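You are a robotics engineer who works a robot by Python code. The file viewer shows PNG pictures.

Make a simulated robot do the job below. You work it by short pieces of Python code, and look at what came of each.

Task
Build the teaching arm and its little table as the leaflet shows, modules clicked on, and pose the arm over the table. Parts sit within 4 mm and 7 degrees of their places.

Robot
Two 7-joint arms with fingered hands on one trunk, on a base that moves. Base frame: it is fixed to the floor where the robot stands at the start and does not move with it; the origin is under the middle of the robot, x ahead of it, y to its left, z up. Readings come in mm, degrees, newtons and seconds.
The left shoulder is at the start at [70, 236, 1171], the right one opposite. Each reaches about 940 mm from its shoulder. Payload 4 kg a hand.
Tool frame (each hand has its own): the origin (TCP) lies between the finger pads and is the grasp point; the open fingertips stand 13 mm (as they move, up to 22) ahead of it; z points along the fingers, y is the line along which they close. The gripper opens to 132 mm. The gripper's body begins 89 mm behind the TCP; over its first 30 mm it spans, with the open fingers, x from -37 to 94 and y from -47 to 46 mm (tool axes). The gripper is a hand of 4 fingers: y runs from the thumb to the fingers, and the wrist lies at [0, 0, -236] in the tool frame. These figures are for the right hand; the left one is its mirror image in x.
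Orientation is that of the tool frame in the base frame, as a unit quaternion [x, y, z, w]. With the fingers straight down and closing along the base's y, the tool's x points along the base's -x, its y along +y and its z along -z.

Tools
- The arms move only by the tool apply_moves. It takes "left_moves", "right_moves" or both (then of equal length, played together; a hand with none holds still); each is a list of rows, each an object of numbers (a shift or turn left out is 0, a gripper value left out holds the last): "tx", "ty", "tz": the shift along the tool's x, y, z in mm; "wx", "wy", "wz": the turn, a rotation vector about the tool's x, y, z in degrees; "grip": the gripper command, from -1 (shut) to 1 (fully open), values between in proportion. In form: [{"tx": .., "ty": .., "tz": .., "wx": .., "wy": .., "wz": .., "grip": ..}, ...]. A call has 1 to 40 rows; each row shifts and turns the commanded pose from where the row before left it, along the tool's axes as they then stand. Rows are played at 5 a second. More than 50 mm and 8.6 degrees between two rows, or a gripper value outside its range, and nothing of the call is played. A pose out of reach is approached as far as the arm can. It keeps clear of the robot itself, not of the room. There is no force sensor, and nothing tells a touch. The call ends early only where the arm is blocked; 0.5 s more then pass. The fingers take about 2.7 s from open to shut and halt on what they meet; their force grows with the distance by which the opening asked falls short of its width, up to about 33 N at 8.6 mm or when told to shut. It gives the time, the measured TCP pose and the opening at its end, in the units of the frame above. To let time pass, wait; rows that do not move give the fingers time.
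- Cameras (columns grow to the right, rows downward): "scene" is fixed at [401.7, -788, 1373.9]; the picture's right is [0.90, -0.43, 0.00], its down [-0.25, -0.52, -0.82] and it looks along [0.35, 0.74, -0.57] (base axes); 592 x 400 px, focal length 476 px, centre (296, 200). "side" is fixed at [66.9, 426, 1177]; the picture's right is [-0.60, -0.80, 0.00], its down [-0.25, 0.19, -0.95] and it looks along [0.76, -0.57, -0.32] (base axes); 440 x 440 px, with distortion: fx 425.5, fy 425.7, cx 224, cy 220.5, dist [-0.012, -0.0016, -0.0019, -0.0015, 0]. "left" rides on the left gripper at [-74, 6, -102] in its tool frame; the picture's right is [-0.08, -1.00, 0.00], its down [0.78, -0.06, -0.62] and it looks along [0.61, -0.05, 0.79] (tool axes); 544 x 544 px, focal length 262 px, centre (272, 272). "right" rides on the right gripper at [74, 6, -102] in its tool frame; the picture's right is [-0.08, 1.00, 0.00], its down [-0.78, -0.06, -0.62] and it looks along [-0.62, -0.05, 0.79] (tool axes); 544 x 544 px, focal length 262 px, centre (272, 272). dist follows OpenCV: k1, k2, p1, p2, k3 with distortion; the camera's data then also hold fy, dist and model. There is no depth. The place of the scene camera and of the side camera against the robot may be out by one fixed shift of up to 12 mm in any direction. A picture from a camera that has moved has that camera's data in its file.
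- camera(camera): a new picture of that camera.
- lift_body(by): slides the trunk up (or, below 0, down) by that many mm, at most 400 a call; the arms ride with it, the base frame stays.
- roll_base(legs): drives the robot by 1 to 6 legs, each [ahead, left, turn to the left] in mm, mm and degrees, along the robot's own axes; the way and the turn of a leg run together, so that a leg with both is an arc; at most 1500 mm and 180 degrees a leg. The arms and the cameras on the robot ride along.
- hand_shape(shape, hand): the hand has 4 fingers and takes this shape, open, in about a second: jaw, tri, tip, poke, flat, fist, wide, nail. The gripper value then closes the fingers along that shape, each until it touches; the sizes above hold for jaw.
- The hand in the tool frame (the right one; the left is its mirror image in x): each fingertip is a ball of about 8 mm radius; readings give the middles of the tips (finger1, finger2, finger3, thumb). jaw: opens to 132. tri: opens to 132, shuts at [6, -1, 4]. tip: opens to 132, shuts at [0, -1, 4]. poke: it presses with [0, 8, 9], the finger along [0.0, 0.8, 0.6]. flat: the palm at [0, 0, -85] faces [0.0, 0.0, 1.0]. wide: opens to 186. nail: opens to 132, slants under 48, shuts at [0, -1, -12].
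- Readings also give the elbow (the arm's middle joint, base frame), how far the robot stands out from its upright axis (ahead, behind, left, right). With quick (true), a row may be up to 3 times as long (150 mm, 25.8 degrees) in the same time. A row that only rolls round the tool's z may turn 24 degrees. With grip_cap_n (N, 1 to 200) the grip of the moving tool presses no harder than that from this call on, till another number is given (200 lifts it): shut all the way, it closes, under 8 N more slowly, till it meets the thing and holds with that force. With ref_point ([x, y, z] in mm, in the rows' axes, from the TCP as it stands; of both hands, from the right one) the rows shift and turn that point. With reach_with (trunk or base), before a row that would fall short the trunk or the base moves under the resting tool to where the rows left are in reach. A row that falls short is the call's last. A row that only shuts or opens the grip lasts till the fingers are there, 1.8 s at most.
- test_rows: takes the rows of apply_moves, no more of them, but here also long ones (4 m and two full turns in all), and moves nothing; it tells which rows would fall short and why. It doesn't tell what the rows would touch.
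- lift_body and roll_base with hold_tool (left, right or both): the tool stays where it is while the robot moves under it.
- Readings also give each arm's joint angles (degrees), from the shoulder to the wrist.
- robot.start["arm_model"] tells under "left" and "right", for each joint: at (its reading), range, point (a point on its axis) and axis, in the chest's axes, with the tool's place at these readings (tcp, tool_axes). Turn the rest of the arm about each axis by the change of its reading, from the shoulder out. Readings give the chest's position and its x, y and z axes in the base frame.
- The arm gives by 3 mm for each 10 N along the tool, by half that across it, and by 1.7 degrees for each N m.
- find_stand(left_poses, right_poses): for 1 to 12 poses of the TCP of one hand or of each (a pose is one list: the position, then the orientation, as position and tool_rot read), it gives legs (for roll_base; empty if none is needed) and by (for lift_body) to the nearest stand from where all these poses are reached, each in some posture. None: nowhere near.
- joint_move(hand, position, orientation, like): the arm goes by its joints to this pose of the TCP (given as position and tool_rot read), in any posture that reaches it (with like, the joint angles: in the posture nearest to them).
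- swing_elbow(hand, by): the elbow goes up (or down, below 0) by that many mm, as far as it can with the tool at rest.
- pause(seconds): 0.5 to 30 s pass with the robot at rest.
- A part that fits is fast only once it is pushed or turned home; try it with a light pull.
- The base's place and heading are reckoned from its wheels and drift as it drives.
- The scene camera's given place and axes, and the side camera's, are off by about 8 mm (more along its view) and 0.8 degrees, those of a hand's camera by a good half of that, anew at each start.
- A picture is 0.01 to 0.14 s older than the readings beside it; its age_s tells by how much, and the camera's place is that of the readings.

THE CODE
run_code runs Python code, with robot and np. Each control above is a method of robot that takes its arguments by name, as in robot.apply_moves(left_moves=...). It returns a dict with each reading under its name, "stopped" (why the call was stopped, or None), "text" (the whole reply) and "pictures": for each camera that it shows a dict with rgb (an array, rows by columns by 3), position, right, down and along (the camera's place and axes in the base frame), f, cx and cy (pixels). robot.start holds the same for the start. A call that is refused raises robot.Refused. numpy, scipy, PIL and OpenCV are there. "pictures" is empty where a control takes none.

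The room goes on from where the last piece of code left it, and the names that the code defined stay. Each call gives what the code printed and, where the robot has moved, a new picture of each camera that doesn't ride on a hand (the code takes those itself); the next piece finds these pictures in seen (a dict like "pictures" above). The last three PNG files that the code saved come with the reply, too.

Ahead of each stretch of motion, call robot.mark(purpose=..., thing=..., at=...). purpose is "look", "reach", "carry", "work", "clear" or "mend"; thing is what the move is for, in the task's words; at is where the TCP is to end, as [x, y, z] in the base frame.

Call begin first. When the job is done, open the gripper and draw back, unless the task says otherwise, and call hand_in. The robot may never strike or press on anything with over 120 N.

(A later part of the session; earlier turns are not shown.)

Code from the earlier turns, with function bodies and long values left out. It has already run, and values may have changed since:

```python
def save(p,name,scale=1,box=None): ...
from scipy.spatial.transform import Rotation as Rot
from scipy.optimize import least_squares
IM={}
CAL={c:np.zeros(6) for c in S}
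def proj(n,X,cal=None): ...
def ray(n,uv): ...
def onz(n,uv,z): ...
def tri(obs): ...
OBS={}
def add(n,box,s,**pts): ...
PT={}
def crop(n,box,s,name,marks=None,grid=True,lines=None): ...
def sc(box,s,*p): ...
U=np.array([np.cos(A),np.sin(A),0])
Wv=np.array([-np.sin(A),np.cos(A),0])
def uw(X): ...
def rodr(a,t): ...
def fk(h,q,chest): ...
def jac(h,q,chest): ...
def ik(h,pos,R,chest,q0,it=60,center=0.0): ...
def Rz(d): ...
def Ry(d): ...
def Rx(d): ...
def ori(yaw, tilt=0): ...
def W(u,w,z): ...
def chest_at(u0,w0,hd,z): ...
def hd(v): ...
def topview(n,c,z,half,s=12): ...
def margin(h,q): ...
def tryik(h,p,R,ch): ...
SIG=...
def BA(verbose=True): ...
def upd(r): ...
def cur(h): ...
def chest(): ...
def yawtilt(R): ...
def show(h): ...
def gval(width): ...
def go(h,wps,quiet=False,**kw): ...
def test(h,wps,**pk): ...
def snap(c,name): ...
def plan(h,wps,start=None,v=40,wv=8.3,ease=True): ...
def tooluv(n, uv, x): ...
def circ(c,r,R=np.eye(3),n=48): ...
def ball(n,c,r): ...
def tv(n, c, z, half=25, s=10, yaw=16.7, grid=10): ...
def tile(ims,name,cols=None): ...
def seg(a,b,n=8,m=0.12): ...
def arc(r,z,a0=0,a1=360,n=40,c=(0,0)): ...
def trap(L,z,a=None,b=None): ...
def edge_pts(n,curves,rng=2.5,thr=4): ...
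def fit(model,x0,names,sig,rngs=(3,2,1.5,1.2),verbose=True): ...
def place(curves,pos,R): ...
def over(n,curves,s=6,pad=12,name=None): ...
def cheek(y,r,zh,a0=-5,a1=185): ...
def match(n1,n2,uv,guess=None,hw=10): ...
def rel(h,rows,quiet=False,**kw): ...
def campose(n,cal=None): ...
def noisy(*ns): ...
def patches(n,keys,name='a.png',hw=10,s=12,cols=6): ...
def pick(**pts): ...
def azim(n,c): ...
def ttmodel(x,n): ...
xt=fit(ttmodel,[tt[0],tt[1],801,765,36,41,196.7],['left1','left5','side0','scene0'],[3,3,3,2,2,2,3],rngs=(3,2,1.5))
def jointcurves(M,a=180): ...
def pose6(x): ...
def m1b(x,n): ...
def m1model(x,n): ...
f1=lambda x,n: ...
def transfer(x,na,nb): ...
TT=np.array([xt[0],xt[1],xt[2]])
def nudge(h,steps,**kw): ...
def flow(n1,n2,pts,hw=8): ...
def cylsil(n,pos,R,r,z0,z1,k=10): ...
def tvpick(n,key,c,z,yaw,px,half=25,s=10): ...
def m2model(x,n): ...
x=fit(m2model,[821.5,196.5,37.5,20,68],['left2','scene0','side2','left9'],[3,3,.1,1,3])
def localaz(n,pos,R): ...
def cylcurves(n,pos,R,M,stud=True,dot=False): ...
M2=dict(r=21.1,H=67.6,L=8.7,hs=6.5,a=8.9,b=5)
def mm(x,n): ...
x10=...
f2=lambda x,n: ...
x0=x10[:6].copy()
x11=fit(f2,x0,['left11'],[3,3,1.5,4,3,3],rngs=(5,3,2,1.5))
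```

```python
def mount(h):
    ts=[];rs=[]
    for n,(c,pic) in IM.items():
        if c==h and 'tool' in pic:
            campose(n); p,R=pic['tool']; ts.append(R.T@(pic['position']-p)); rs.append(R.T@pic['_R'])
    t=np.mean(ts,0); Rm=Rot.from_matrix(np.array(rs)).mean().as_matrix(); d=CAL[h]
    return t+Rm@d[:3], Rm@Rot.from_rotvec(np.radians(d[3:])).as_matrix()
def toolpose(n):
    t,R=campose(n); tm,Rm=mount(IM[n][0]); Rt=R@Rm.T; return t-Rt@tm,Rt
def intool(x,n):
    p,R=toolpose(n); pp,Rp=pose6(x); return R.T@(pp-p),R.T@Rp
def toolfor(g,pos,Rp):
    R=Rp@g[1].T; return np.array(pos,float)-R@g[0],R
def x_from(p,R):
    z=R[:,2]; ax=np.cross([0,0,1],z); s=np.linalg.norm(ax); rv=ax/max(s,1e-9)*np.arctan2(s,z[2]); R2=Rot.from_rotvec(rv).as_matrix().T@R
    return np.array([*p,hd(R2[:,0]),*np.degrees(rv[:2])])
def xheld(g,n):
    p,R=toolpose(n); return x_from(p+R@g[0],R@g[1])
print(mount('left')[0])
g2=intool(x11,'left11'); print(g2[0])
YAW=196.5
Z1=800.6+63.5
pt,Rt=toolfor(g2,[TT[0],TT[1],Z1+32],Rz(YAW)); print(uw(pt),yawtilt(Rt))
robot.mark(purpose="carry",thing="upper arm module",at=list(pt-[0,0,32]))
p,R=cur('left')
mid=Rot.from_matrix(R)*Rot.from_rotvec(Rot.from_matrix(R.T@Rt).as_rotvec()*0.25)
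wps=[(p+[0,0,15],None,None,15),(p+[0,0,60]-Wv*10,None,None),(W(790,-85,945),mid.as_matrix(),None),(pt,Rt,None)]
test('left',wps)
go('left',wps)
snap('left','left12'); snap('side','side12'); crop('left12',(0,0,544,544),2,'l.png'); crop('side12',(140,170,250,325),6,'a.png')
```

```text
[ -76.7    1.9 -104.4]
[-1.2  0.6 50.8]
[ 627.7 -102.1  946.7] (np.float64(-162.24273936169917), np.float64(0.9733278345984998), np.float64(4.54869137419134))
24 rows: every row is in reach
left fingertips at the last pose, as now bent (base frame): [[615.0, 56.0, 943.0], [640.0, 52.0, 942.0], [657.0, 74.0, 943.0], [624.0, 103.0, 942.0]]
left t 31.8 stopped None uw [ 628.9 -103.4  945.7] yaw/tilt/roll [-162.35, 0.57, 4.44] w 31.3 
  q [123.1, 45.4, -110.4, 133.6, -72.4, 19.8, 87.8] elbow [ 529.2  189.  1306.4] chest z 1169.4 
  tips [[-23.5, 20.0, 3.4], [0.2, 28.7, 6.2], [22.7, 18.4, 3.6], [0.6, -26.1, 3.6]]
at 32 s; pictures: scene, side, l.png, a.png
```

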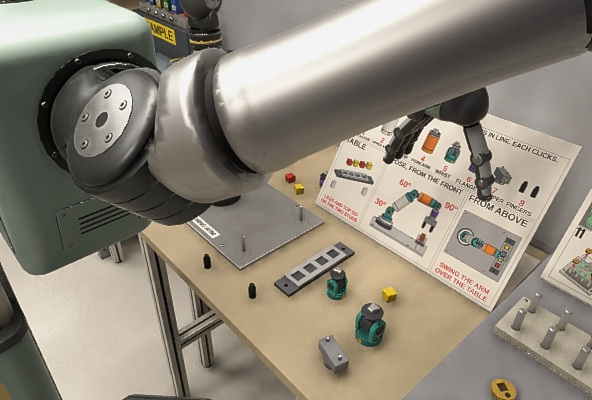

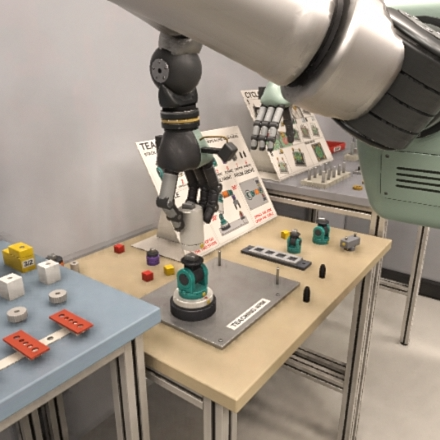

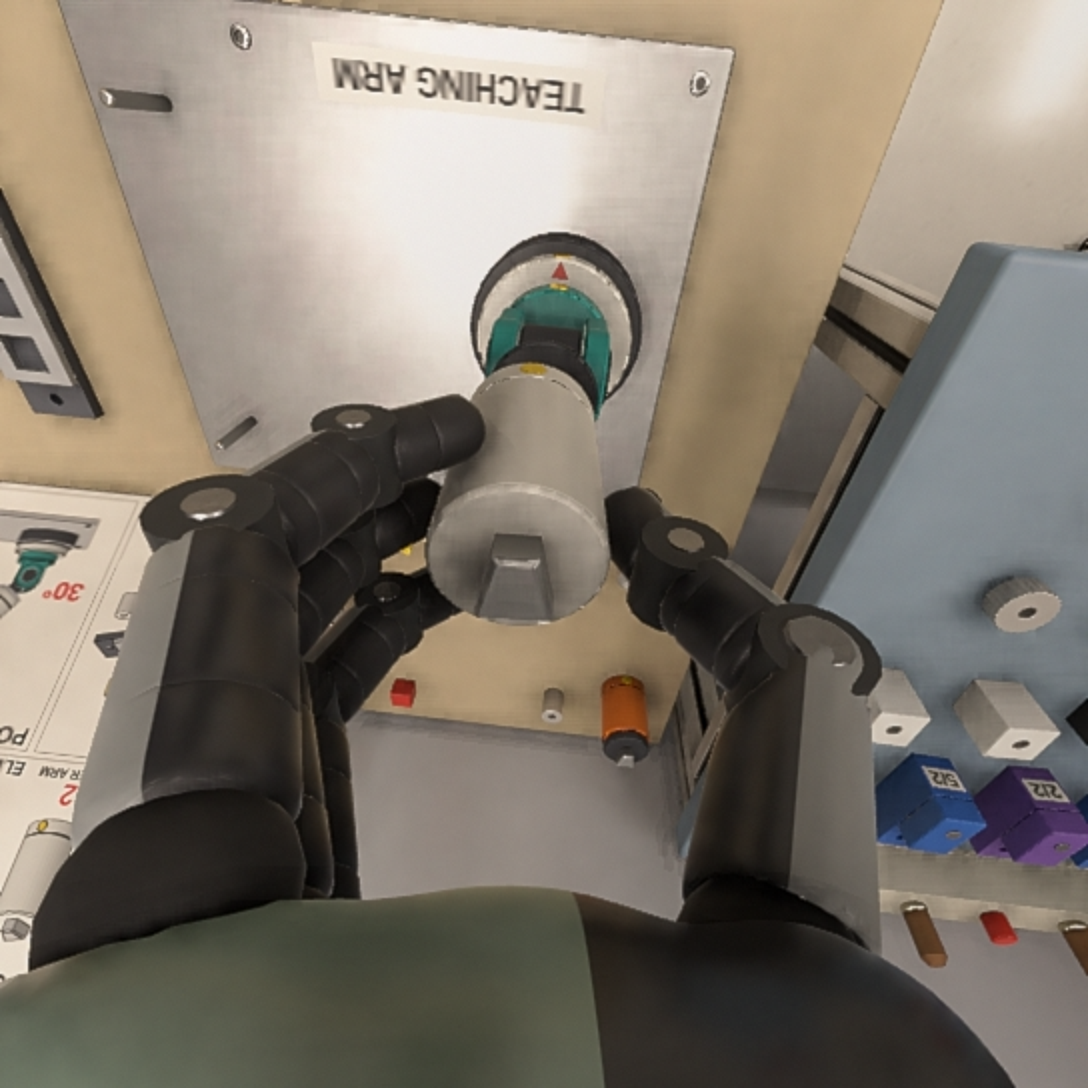

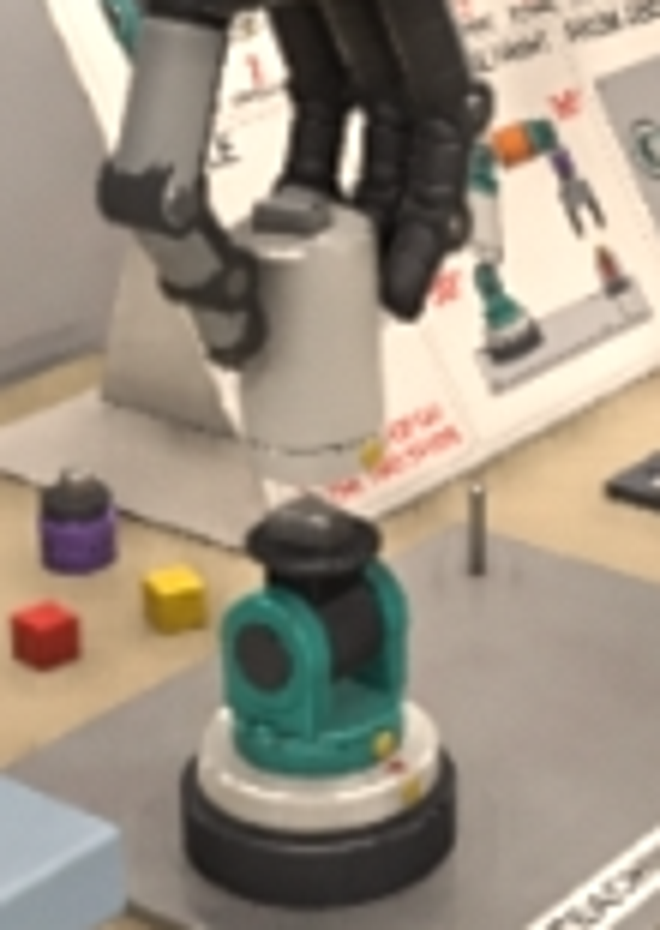

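```python
noisy('left12')
patches('left12',['scNL','cNL','scNR','sNt','sNb','sFt','sFb','hF','ttarrow','L2t','red2t','m4t'],cols=4,hw=12,s=11)
crop('left12',(195,105,335,325),5,'b.png')
```

```text
at 32 s; pictures: a.png, b.png
```

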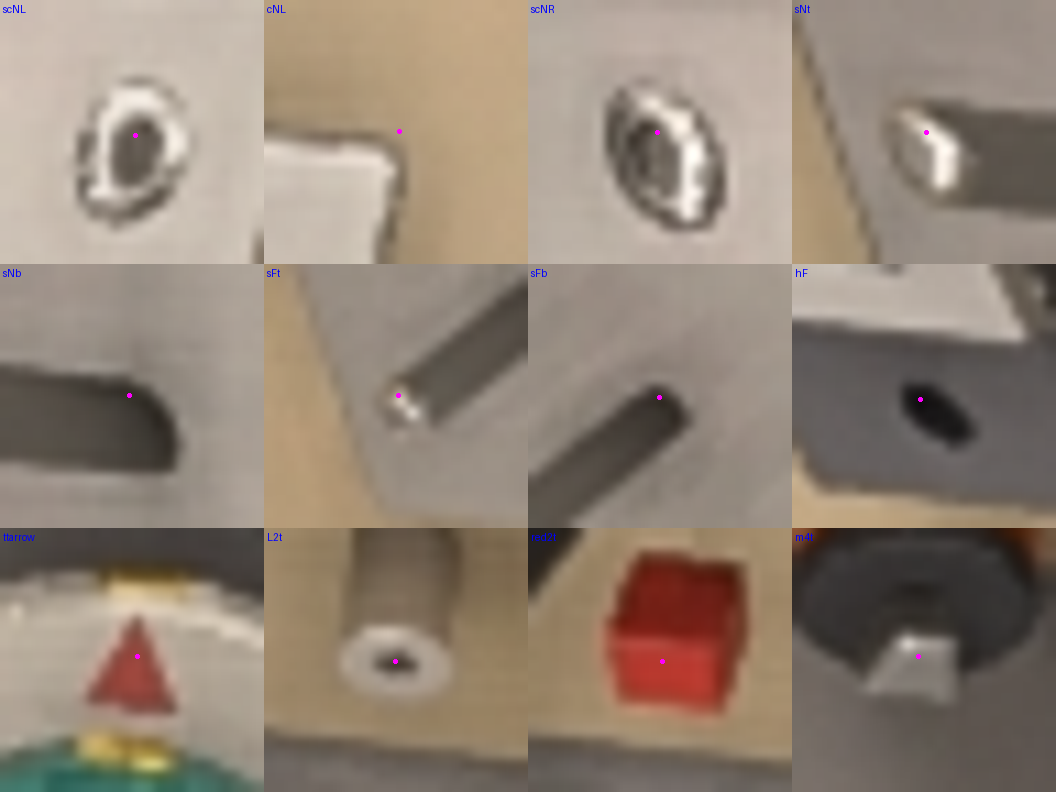

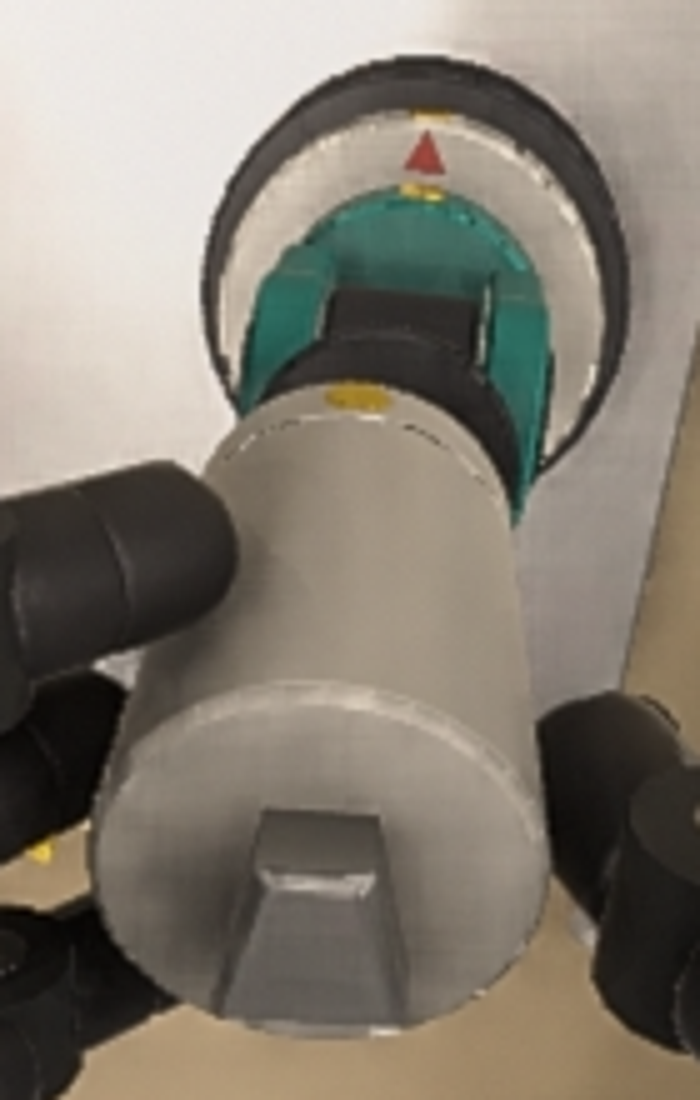

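```python
pick(scNL=(135,152),cNL=(398,152),scNR=(655,160),sNt=(922,157),sNb=(133,424),sFt=(403,410),sFb=(660,414),hF=(938,414),ttarrow=(134,678),L2t=(395,663),red2t=(666,672),m4t=(917,668))
BA(['scFL','scNL','ttarrow','sNt','sFt','L2t','red2t','m4t','m6t','L1t'])
def ttm(x,n):
    cx,cy,zt,zb,Rw,Rb=x[:6]; a=azim(n,(cx,cy)); c=(cx,cy)
    cs=[arc(Rb,zb,a-65,a+65,30,c)]
    if n in('left5','left12'): cs+=[arc(Rw,zt,a+60,a+90,8,c),arc(Rw,zt,a-90,a-60,8,c)]
    elif n=='left1': cs+=[arc(Rw,zt,a+80,a+120,10,c),arc(Rw,zt,a-120,a-80,10,c)]
    elif n!='left9': cs+=[arc(Rw,zt,a+100,a+260,30,c)]
    return cs
xt=fit(ttm,xt[:6],['left1','left5','left12','left9','side0','scene0'],[3,3,3,2,2,2])
TT=xt[:3].copy(); print('yaw',hd(PT['ttarrow']-TT))
def cylcurves(n,pos,R,M,stud=True,dot=False):
    a=localaz(n,pos,R); r,H=M['r'],M['H']
    cs=cylsil(n,pos,R,r,8,H-4,14)+[arc(M['rt'],H,a+95,a+140,12),arc(M['rt'],H,a-140,a-95,12),arc(M['rb'],0,a-60,a+60,20)]
    if IM[n][0] in('side','scene'): cs=cs[:2]+cs[4:]
    elif stud:
        T=trap(M['L'],H+M['hs'],M['a'],M['b']); B=trap(M['L'],H,M['a'],M['b']); cs+=[seg(T[0],T[1],12),seg(T[2],T[3],12),seg(B[1],B[2],8)]
    return place(cs,pos,R)
M2=dict(r=21,rt=20,rb=21,H=68.5,L=8.8,hs=5,a=8.8,b=5.2)
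def mm(x,n):
    M=dict(M2,r=x[6],H=x[7],L=x[8],a=x[9],b=x[10],rt=x[11],rb=x[12])
    if n=='left9': return cylcurves(n,*pose6([x[13],x[14],759,37,0,0]),M,False)
    if n=='left10': return cylcurves(n,*pose6([x[15],x[16],759,37,0,0]),M,False)
    return cylcurves(n,*pose6(x),M)
xi=xheld(g2,'left12'); xi[:2]-=3.7*Rz(YAW)[:2,1]*-1; print(xi)
x12=fit(mm,[*xi,21,68.5,8.8,8.8,5.2,20,21,822,197.5,822,197.5],['left12','side12','left9'],[3,3,1,3,2,2,.5,1,1,1,1,1,1,1,1,1,1],rngs=(6,4,3,2,1.5))
tile([over('left12',mm(x12,'left12')+[arc(20.3,Z1,150,250,20,TT[:2])],s=5),over('side12',mm(x12,'side12')+[arc(20.3,Z1,0,360,40,TT[:2])],s=11)],'a.png')
```

```text
sNt [ 613.6 -115.8  801.1] [ 554.5 -287.2  801.1] {'scene0': 0.2, 'side0': 0.3, 'right0': 0.1, 'left1': 0.3, 'left5': 0.5, 'left9': 0.3, 'left12': 0.3}
sFt [754.5 -72.  801. ] [ 702.  -285.8  801. ] {'scene0': 0.1, 'side0': 0.2, 'right0': 0.3, 'left1': 0.1, 'left12': 0.1}
scFL [710.1 152.4 767.1] [723.9 -58.1 767.1] {'scene0': 0.5, 'left1': 0.2, 'left2': 0.1, 'left5': 0.1, 'left9': 0.0}
scNL [522.8  93.8 767.1] [527.7 -60.4 767.1] {'side0': 0.4, 'left0': 0.3, 'left1': 0.4, 'left9': 0.1, 'left12': 0.2}
L2t [924.3 197.3 781.3] [942.  -76.6 781.3] {'scene0': 0.2, 'side0': 0.2, 'left2': 0.2, 'left9': 0.2, 'left12': 0.3}
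m4t [888.8 248.2 825.4] [922.6 -17.6 825.4] {'scene0': 0.2, 'left9': 0.1, 'left12': 0.2}
L1t [757.  185.4 781.5] [778.3 -40.  781.5] {'scene0': 0.2, 'left1': 0.1, 'left9': 0.1}
m6t [868.5  35.9 793.8] [ 842.2 -215.2  793.8] {'scene0': 0.4, 'side0': 0.5, 'left2': 0.2}
ttarrow [601.6  68.3 800.8] [ 595.8 -107.5  800.8] {'left1': 0.3, 'scene0': 0.1, 'side0': 0.3, 'left12': 0.1}
red2t [972.1  72.4 775.6] [ 951.9 -210.   775.6] {'left2': 0.1, 'side0': 0.1, 'left12': 0.3}
scene [3.0, -4.59, 6.57, -0.15, -0.2, -1.26]
side [1.35, 5.49, -21.74, -0.72, -0.49, -0.42]
left [3.84, -1.12, -4.07, 0.01, -0.09, 0.04]
right [-1.36, 3.18, 10.13, -0.02, -0.48, -0.06]
drift [-5.36, 7.92, 0.13, 0.0, 0.03, 0.71]
fit [630.68, 77.18, 799.68, 767.45, 35.87, 41.58] sd [0.06, 0.06, 0.22, 0.17, 0.1, 0.07] rms 0.23
yaw 197.02282574573348
[632.1  72.1 894.8 196.5   0.2  -0.3]
fit [631.53, 76.12, 885.0, 208.1, 2.72, 6.7, 20.8, 70.61, 8.69, 11.99, 5.1, 20.21, 20.56, 822.5, 198.37, 822.0, 197.5] sd [0.35, 0.17, 0.39, 3.64, 0.22, 0.56, 0.13, 0.6, 0.43, 0.94, 0.35, 0.21, 0.29, 0.26, 0.21, 1.0, 1.0] rms 0.54
at 32 s; pictures: a.png
```

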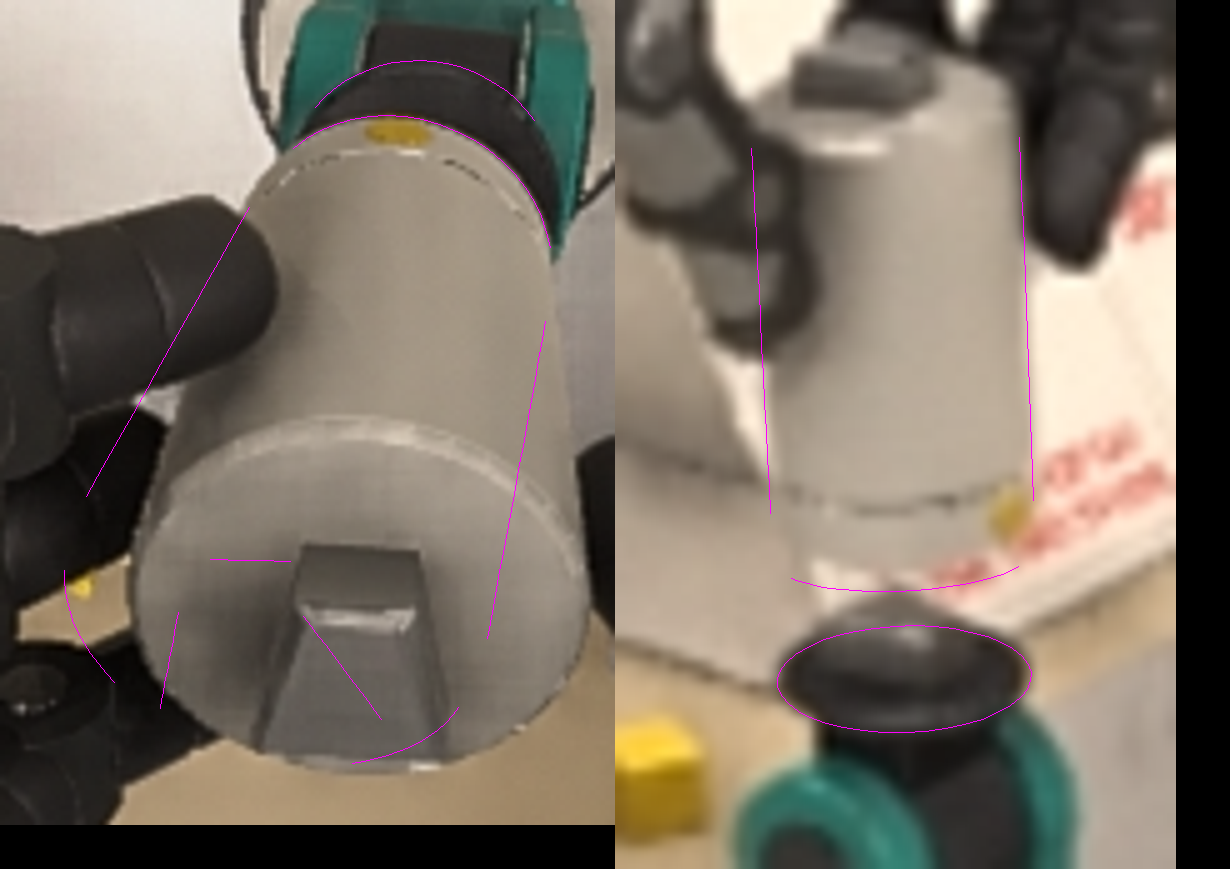

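```python
xi=xheld(g2,'left12'); xi[:2]+=2.5*Wv[:2]; xi[4:6]=-1*U[:2]; print(xi)
x12=fit(mm,[*xi,21,68.5,8.8,8.8,5.2,20,21,822,197.5,822,197.5],['left12','side12','left9'],[3,3,1,3,2,2,.5,1,1,1,1,1,1,1,1,1,1],rngs=(4,3,2,1.5))
tile([over('left12',mm(x12,'left12')+[arc(20.3,Z1,150,250,20,TT[:2])],s=5),over('side12',mm(x12,'side12')+[arc(20.3,Z1,0,360,40,TT[:2])],s=11)],'a.png')
```

```text
[630.3  78.  894.8 196.5  -1.   -0.3]
fit [630.9, 75.28, 891.28, 196.69, -3.38, -0.14, 20.93, 68.8, 8.05, 9.59, 5.18, 20.67, 21.01, 822.1, 198.06, 822.0, 197.5] sd [0.27, 0.15, 0.45, 1.67, 0.19, 0.39, 0.1, 0.63, 0.33, 0.44, 0.39, 0.18, 0.26, 0.24, 0.19, 1.0, 1.0] rms 0.44
at 32 s; pictures: a.png
```

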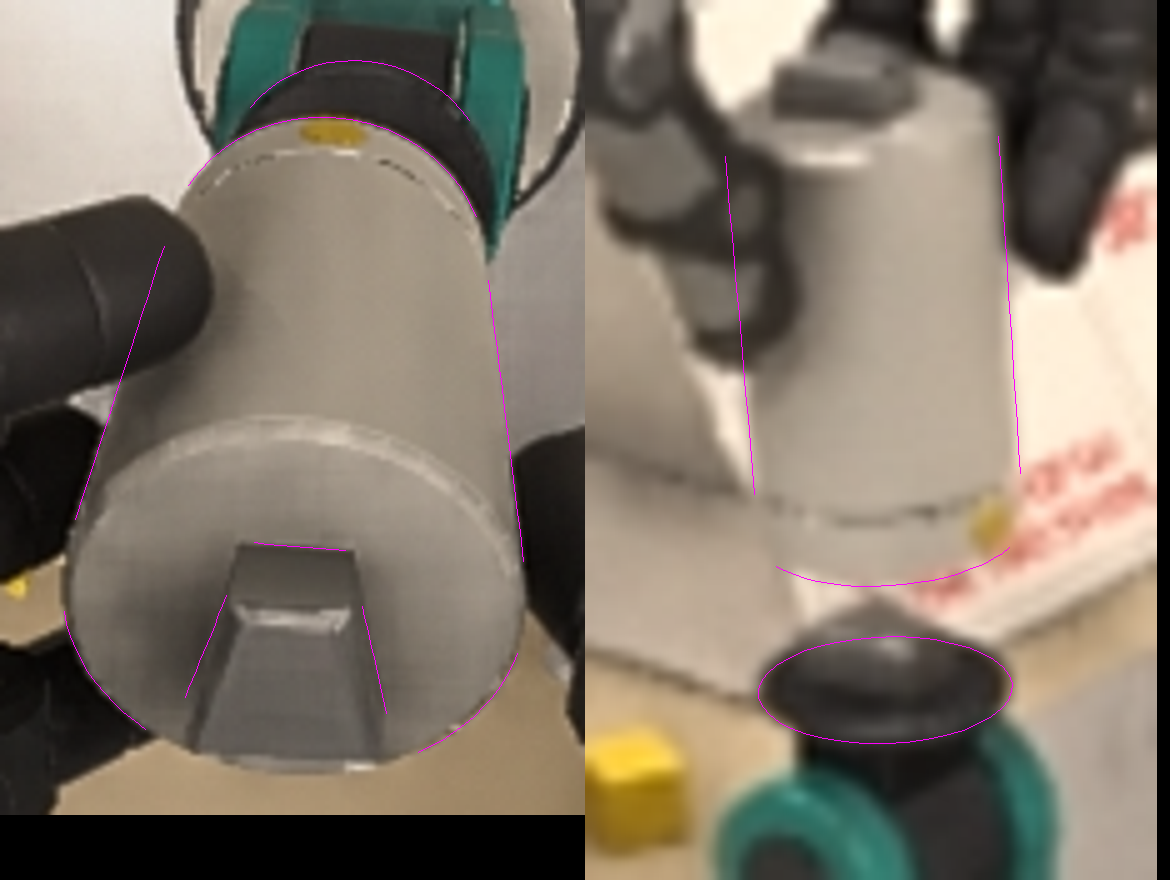

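```python
def oncyl(n,uv,x,r):
    p,R=pose6(x); t,d=ray(n,uv); t=R.T@(t-p); d=R.T@d
    a=d[:2]@d[:2]; b=t[:2]@d[:2]; c=t[:2]@t[:2]-r*r; s=(-b-np.sqrt(max(b*b-a*c,0)))/a; q=t+s*d
    return round((hd(q)+180)%360-180,2),round(q[2],1)
def onplane(n,uv,x,z):
    p,R=pose6(x); t,d=ray(n,uv); t=R.T@(t-p); d=R.T@d; return t+d*(z-t[2])/d[2]
print('dot',oncyl('left12',sc((195,105),5,358,397),x12,21.4))
a,b=[onplane('left12',sc((195,105),5,*q),x12,68.8) for q in [(262,811),(380,816)]]; print(a,b,hd(b-a))
print('m1 dot',oncyl('left12',sc((195,105),5,422,192),[*TT,197,0,0],26.8))
M2.update(r=x12[6],H=x12[7],L=x12[8],a=x12[9],b=x12[10],rt=x12[11],rb=x12[12])
def moveto(h,n,x,pos,yaw,via=None,v=12,**kw):
    """bring the held part, seen at pose x in picture n, upright to pos/yaw"""
    g=intool(x,n); start=toolpose(n); wps=[]
    for q in (via or [])+[pos]:
        pt,Rt=toolfor(g,q,Rz(yaw)); wps.append((pt,Rt,None,v))
    return go(h,wps,start=start,**kw)
x12=x12[:6]
```

```text
dot (np.float64(1.53), np.float64(6.0))
[ 7.6  5.4 68.8] [ 8.1 -4.8 68.8] 273.19441365551097
m1 dot (np.float64(-0.43), np.float64(10.0))
at 32 s; pictures: none, as the robot has not moved
```

```python
x12[3]+=2.0; YAW=196.8; Z1=863.6
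g2=intool(x12,'left12')
moveto('left','left12',x12,[TT[0],TT[1],Z1+11],YAW,v=8)
snap('left','left13'); snap('side','side13')
def refine_cam(n,ref,keys=None,hw=7):
    """refine the pose of picture n against picture ref by tracking mapped points"""
    noisy(n); P=[];Q=[]
    for k in keys:
        if ref not in OBS[k]: continue
        g=proj(n,PT[k])+OBS[k][ref]-proj(ref,PT[k])
        if g.min()<8 or g.max()>536: continue
        q=match(ref,n,OBS[k][ref],g,hw)
        if np.linalg.norm(q-g)<4: P.append(PT[k]); Q.append(q-(OBS[k][ref]-proj(ref,PT[k])))
    P=np.array(P);Q=np.array(Q)
    def f(d):
        cal=dict(CAL); cal['@'+n]=d; return np.r_[((proj(n,P,cal)-Q)/0.35).ravel(),d/np.array(SIG['@'+n])]
    s=least_squares(f,np.zeros(6),loss='soft_l1'); CAL['@'+n]=s.x; print('cam',len(P),np.round(s.x,2).tolist(),'res',np.round(np.linalg.norm(proj(n,P)-Q,axis=1),1).tolist())
refine_cam('left13','left12',['scNL','cNL','scNR','sNt','sFt','hF','ttarrow','L2t','red2t','m4t'])
f2=lambda x,n: cylcurves(n,*pose6(x),M2)
x13=fit(f2,xheld(g2,'left13'),['left13','side13'],[1,1,1,.5,1,1],rngs=(3,2,1.5)); print(xheld(g2,'left13'),TT)
tile([over('left13',f2(x13,'left13')+[arc(20.3,Z1,150,250,20,TT[:2])],s=5),over('side13',f2(x13,'side13')+[arc(20.3,Z1,0,360,40,TT[:2])],s=11)],'a.png')
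```

```text
left t 33.1 stopped None uw [ 627.7 -102.9  930. ] yaw/tilt/roll [-164.37, -0.18, 1.18] w 31.3 
  q [124.7, 41.0, -115.5, 134.2, -69.7, 16.9, 88.8] elbow [ 540.2  169.7 1319.3] chest z 1171.7 
  tips [[-22.4, 19.6, 4.5], [0.2, 28.7, 6.2], [22.7, 18.4, 3.6], [0.6, -26.1, 3.6]]
cam 8 [-0.35, -0.35, 0.23, 0.01, -0.04, -0.05] res [0.2, 0.6, 0.4, 0.2, 0.2, 0.1, 0.3, 0.0]
fit [630.43, 77.92, 875.32, 196.57, -0.04, -0.67] sd [0.11, 0.11, 0.19, 0.58, 0.12, 0.14] rms 0.41
[629.8  77.7 875.6 196.8  -0.1   0.1] [630.7  77.2 799.7]
at 33 s; pictures: scene, side, a.png
```

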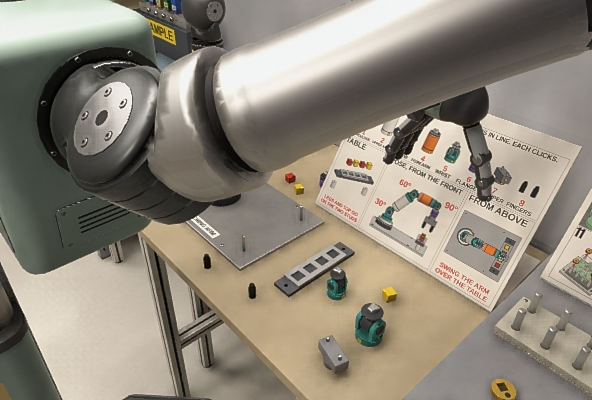

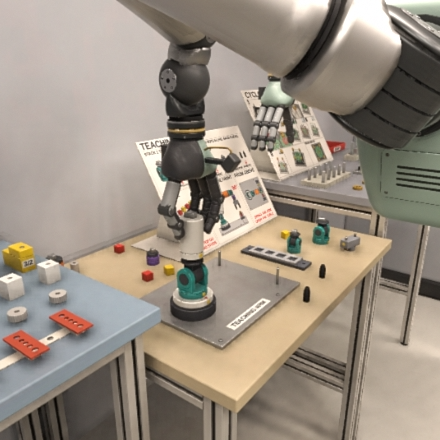

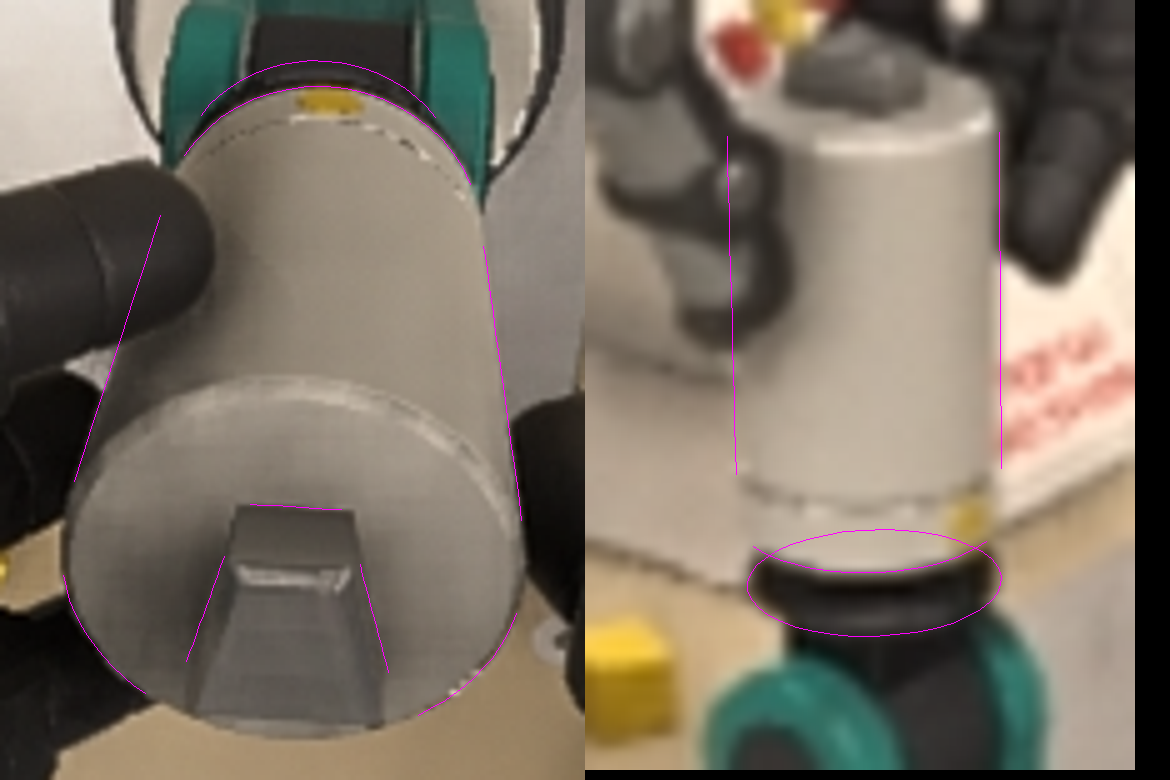

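```python
nudge('left',[([0.2,-0.6,-11.5],0,3.5)])
snap('left','left14'); snap('side','side14')
K12=['scNL','cNL','scNR','sNt','sFt','hF','ttarrow','L2t','red2t','m4t']
refine_cam('left14','left12',K12)
g2=intool(x13,'left13')
x14=fit(f2,xheld(g2,'left14'),['left14','side14'],[1,1,1,.5,1,1],rngs=(3,2,1.5)); print(xheld(g2,'left14'))
tile([over('left14',f2(x14,'left14'),s=5),over('side14',f2(x14,'side14'),s=11)],'a.png')
```

```text
left t 34.3 stopped None uw [ 627.2 -103.3  919.8] yaw/tilt/roll [-164.26, -0.18, 1.18] w 31.6 
  q [123.3, 40.7, -115.9, 134.1, -69.3, 15.2, 88.9] elbow [ 543.5  164.3 1316.6] chest z 1171.9 
  tips [[-22.4, 19.6, 4.5], [0.5, 28.3, 6.4], [22.7, 18.4, 3.6], [0.6, -26.1, 3.6]]
cam 7 [0.13, -0.31, -1.05, 0.02, -0.03, 0.03] res [0.2, 0.4, 0.5, 0.1, 0.1, 0.4, 0.2]
fit [630.57, 77.14, 867.4, 196.06, -0.1, -0.3] sd [0.11, 0.11, 0.19, 1.05, 0.12, 0.14] rms 0.45
[631.   76.7 866.2 196.6  -0.1  -0.8]
at 34 s; pictures: scene, side, a.png
```

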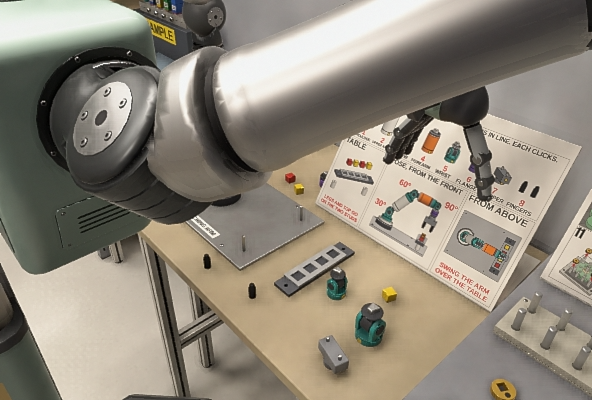

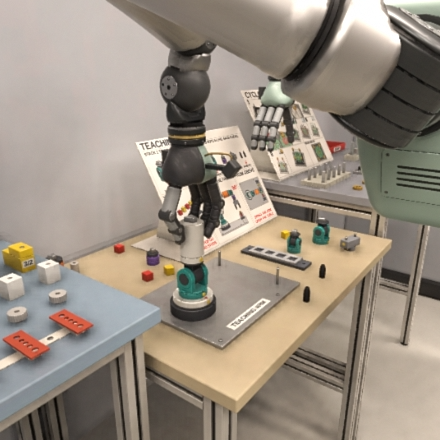

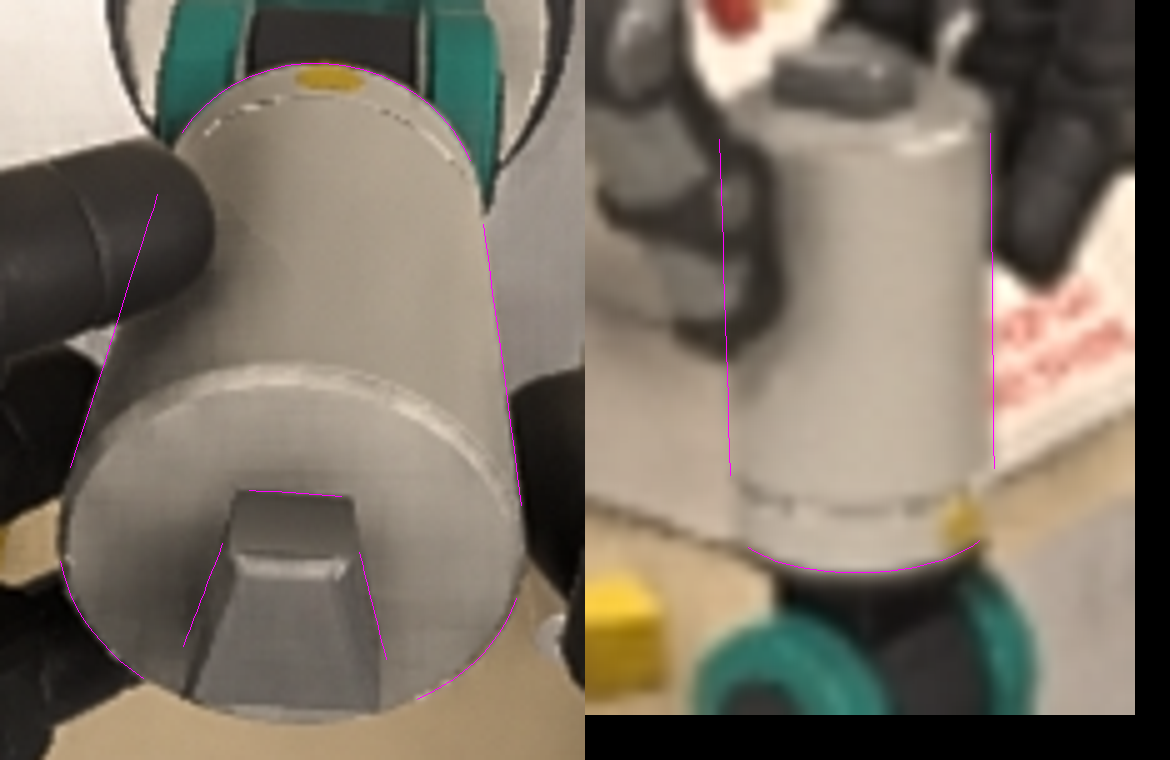

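```python
robot.mark(purpose="work",thing="upper arm module",at=[630,80,915])
nudge('left',[([0,0,-6],0,2)],ease=False)
snap('left','left15'); snap('side','side15')
refine_cam('left15','left12',K12)
x15=fit(f2,x14,['left15','side15'],[1,1,2,.5,1,1],rngs=(4,3,2,1.5)); print(xheld(g2,'left15'))
tile([crop(n,(170,205,220,300),9,None) for n in ['side13','side14','side15']],'a.png')
```

```text
left t 35.2 stopped None uw [ 629.1 -105.3  917. ] yaw/tilt/roll [-164.13, -0.26, 1.43] w 31.5 
  q [122.7, 40.6, -116.1, 133.8, -69.1, 14.5, 88.6] elbow [ 548.4  165.2 1312.7] chest z 1171.1 
  tips [[-22.4, 19.6, 4.5], [0.2, 28.0, 5.2], [23.0, 17.1, 3.5], [0.6, -26.1, 3.6]]
cam 5 [-0.34, -0.66, -1.39, 0.04, -0.07, -0.03] res [0.2, 0.2, 0.2, 0.4, 0.2]
fit [630.55, 77.2, 867.63, 195.86, -0.13, -0.29] sd [0.11, 0.12, 0.17, 0.6, 0.12, 0.13] rms 0.4
[632.   76.9 862.6 196.6  -0.2  -0.9]
at 35 s; pictures: scene, side, a.png
```

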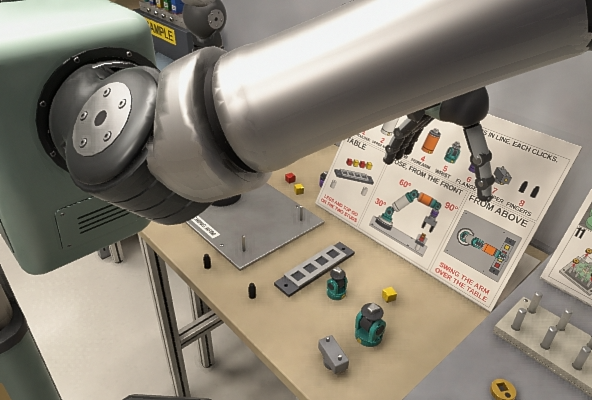

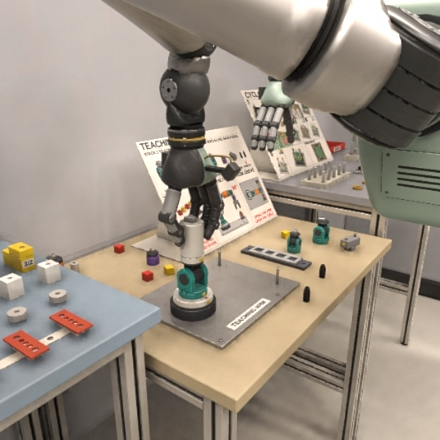

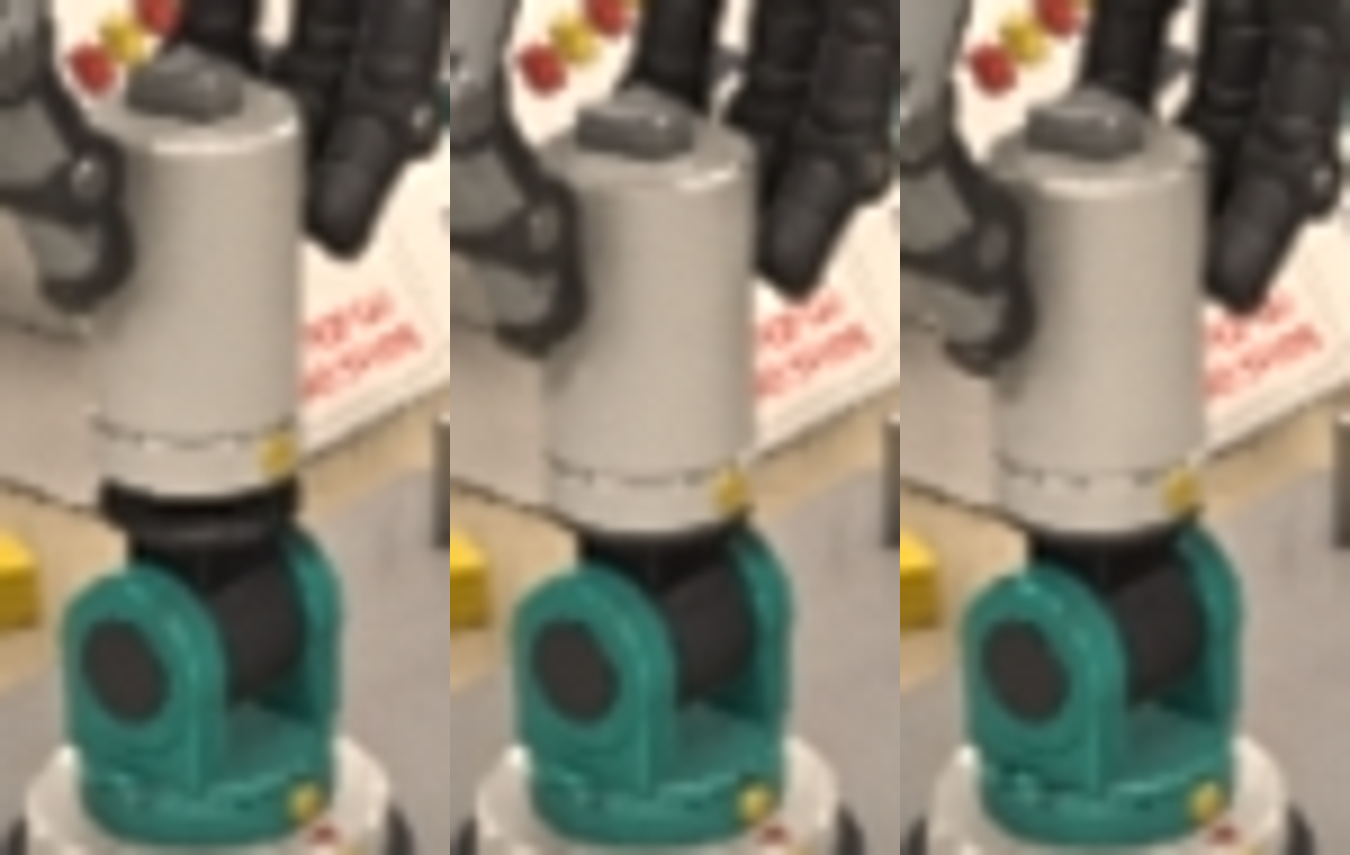

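```python
nudge('left',[([0,0,9],0,3)],ease=False)
snap('left','left16'); snap('side','side16')
refine_cam('left16','left12',K12)
x16=fit(f2,x15,['left16','side16'],[1,1,2,.5,1,1],rngs=(4,3,2,1.5)); print(toolpose('left15')[0],toolpose('left16')[0])
tile([crop(n,(170,205,220,300),9,None) for n in ['side15','side16']],'a.png')
```

```text
left t 36.1 stopped None uw [ 628.4 -104.5  919.9] yaw/tilt/roll [-164.26, -0.17, 1.3] w 30.4 
  q [123.0, 40.8, -115.7, 134.1, -69.4, 15.0, 88.8] elbow [ 546.6  166.8 1312.9] chest z 1172.3 
  tips [[-22.4, 19.6, 4.5], [0.2, 28.0, 5.2], [23.0, 17.1, 3.5], [0.6, -26.1, 3.6]]
cam 7 [0.25, -0.33, 0.0, 0.09, 0.02, -0.04] res [0.1, 0.6, 0.7, 0.2, 0.2, 0.3, 0.2]
fit [630.63, 77.15, 867.61, 195.58, -0.21, -0.28] sd [0.11, 0.12, 0.19, 0.69, 0.12, 0.14] rms 0.48
[631.8  79.1 917.2] [631.6  79.3 919.2]
at 36 s; pictures: scene, side, a.png
```

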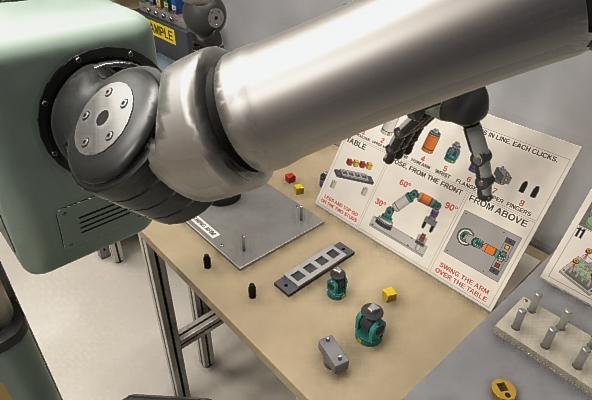

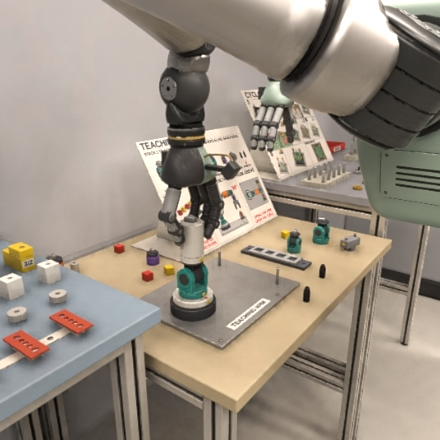

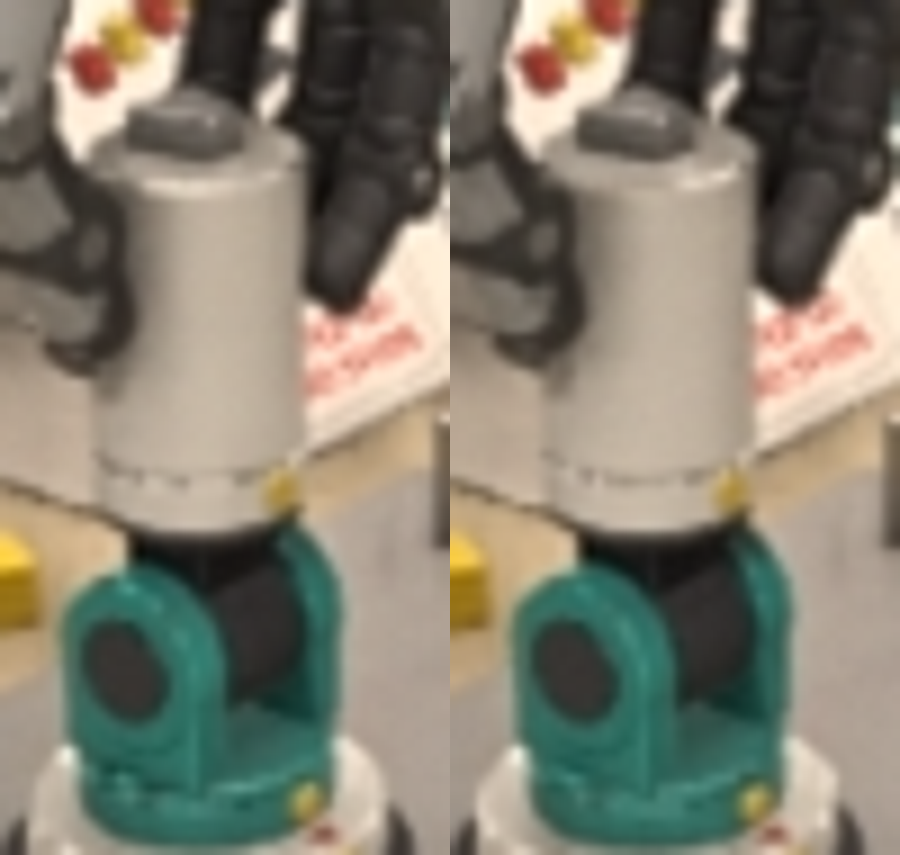

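```python
nudge('left',[([0,0,2.5],0,2.5)],ease=False)
snap('left','left17'); snap('side','side17')
refine_cam('left17','left12',K12)
x17=fit(f2,x16,['left17','side17'],[1,1,2,.5,1,1],rngs=(4,3,2,1.5)); print(toolpose('left17')[0])
show('right')
for k in ['m3t','m5t','gp1','gp2','m4t','m6t']: print(k,PT[k],uw(PT[k]))
tile([tv('left9',PT['m4t'],825,yaw=198),tv('right0',PT['m3t'],823,yaw=194),tv('left1',PT['m5t'],813.5,yaw=287)],'a.png')
```

```text
left t 36.6 stopped None uw [ 627.2 -105.6  919.8] yaw/tilt/roll [-164.26, -0.05, 1.28] w 31.4 
  q [123.1, 40.8, -115.6, 134.1, -69.5, 15.2, 88.8] elbow [ 542.9  166.8 1313.9] chest z 1172.3 
  tips [[-22.4, 19.6, 4.5], [0.1, 27.8, 5.9], [23.0, 19.2, 4.1], [0.6, -26.1, 3.6]]
cam 7 [0.16, 0.24, 0.1, -0.07, -0.01, -0.0] res [0.2, 0.3, 0.3, 0.1, 0.1, 0.4, 0.0]
fit [630.46, 77.11, 867.41, 195.4, -0.05, -0.31] sd [0.11, 0.12, 0.2, 0.57, 0.12, 0.14] rms 0.44
[631.4  79.1 920.1]
right t 36.6 stopped None uw [ 724.9 -556.1 1010.2] yaw/tilt/roll [17.61, -0.23, 0.04] w 131.7 
  q [133.1, 48.7, -120.0, 112.1, -83.8, 26.5, 57.6] elbow [ 508.4 -752.8 1331.9] chest z 1172.3 
  tips [[23.1, 73.8, 4.0], [0.0, 74.4, 4.8], [-23.2, 74.3, 5.1], [-0.2, -75.6, 4.7]]
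m3t [ 731.7 -380.4  823.3] [ 591.5 -574.6  823.3]
m5t [ 726.5 -277.6  813.9] [ 616.  -474.7  813.9]
gp1 [ 653.9 -419.5  794.5] [ 505.8 -589.7  794.5]
gp2 [ 652.8 -383.5  794.5] [ 515.1 -554.9  794.5]
m4t [888.8 248.2 825.4] [922.6 -17.6 825.4]
m6t [868.5  35.9 793.8] [ 842.2 -215.2  793.8]
at 37 s; pictures: scene, side, a.png
```

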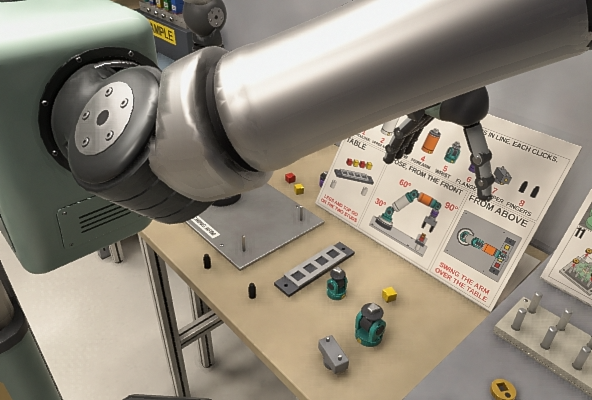

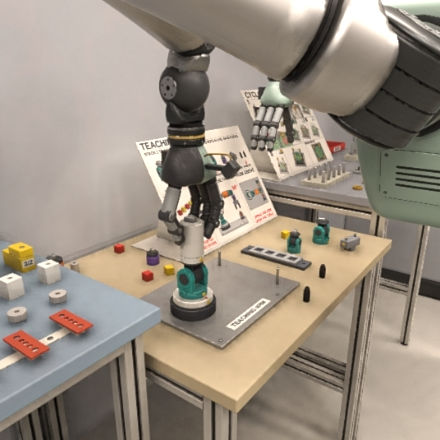

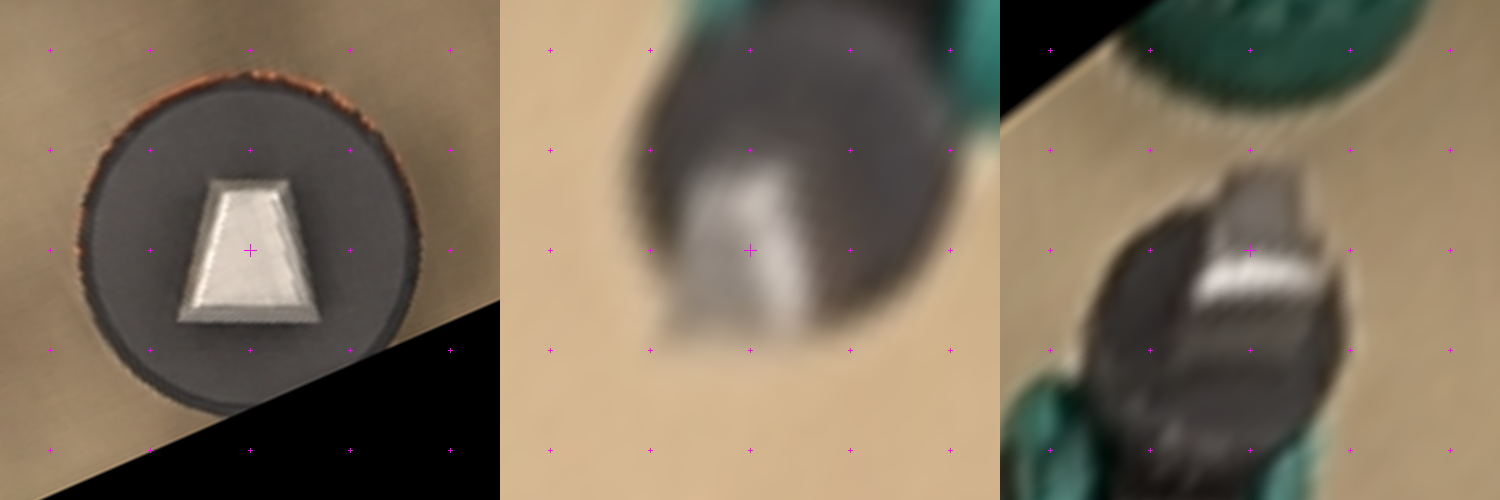

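```python
def both(lw,rw,**kw):
    L,_=plan('left',lw); R_,_=plan('right',rw); n=max(len(L),len(R_))
    L+=[dict(tx=0)]*(n-len(L)); R_+=[dict(tx=0)]*(n-len(R_))
    if kw.pop('test',False): print(n,robot.test_rows(left_moves=L,right_moves=R_)['text'][:500]); return
    upd(robot.apply_moves(left_moves=L,right_moves=R_,**kw)); show('left'); show('right')
robot.mark(purpose="clear",thing="upper arm module",at=[631,79,970])
rel('left',[dict(tz=3.5,grip=gval(56)),dict(grip=gval(58))],quiet=True)
p,R=cur('left')
lw=[(p+[0,0,55],None,None),(W(720,-70,985),ori(222),None),(W(890,0,950),ori(260),gval(54))]
rw=[(W(591.5,-574.6,875),ori(14),gval(60),25)]
both(lw,rw,test=True)
robot.mark(purpose="reach",thing="elbow module",at=[731.7,-380.4,792])
both(lw,rw)
snap('right','right2'); snap('left','left18'); snap('side','side18'); snap('scene','scene18'); crop('right2',(0,0,544,544),2,'r.png'); crop('left18',(0,0,544,544),2,'l.png')
```

```text
12 every row is in reach
left fingertips at the last pose, as now bent (base frame): [[885.0, 228.0, 946.0], [890.0, 251.0, 945.0], [892.0, 274.0, 946.0], [814.0, 264.0, 947.0]]
right fingertips at the last pose, as now bent (base frame): [[690.0, -314.0, 870.0], [712.0, -309.0, 870.0], [735.0, -303.0, 870.0], [748.0, -453.0, 871.0]]
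left t 41.8 stopped None uw [891.2   1.3 951.8] yaw/tilt/roll [-99.98, 0.24, 0.1] w 53.8 
  q [116.2, 23.9, -128.0, 65.7, -75.3, 32.5, 100.4] elbow [ 601.8   79.7 1295.9] chest z 1170.9 
  tips [[-22.2, 34.9, 5.2], [0.4, 35.1, 5.6], [22.9, 35.2, 4.8], [0.4, -36.6, 3.5]]
right t 41.8 stopped None uw [ 590.2 -574.9  873.9] yaw/tilt/roll [13.89, 0.0, 0.0] w 58.8 
  q [130.2, 65.0, -133.0, 141.3, -74.1, 5.4, 74.6] elbow [ 458.5 -815.6 1263.7] chest z 1170.9 
  tips [[23.1, 39.0, 4.7], [-1.1, 37.8, 4.5], [-22.8, 37.8, 5.2], [-0.1, -39.3, 3.6]]
at 42 s; pictures: scene, side, r.png, l.png
```

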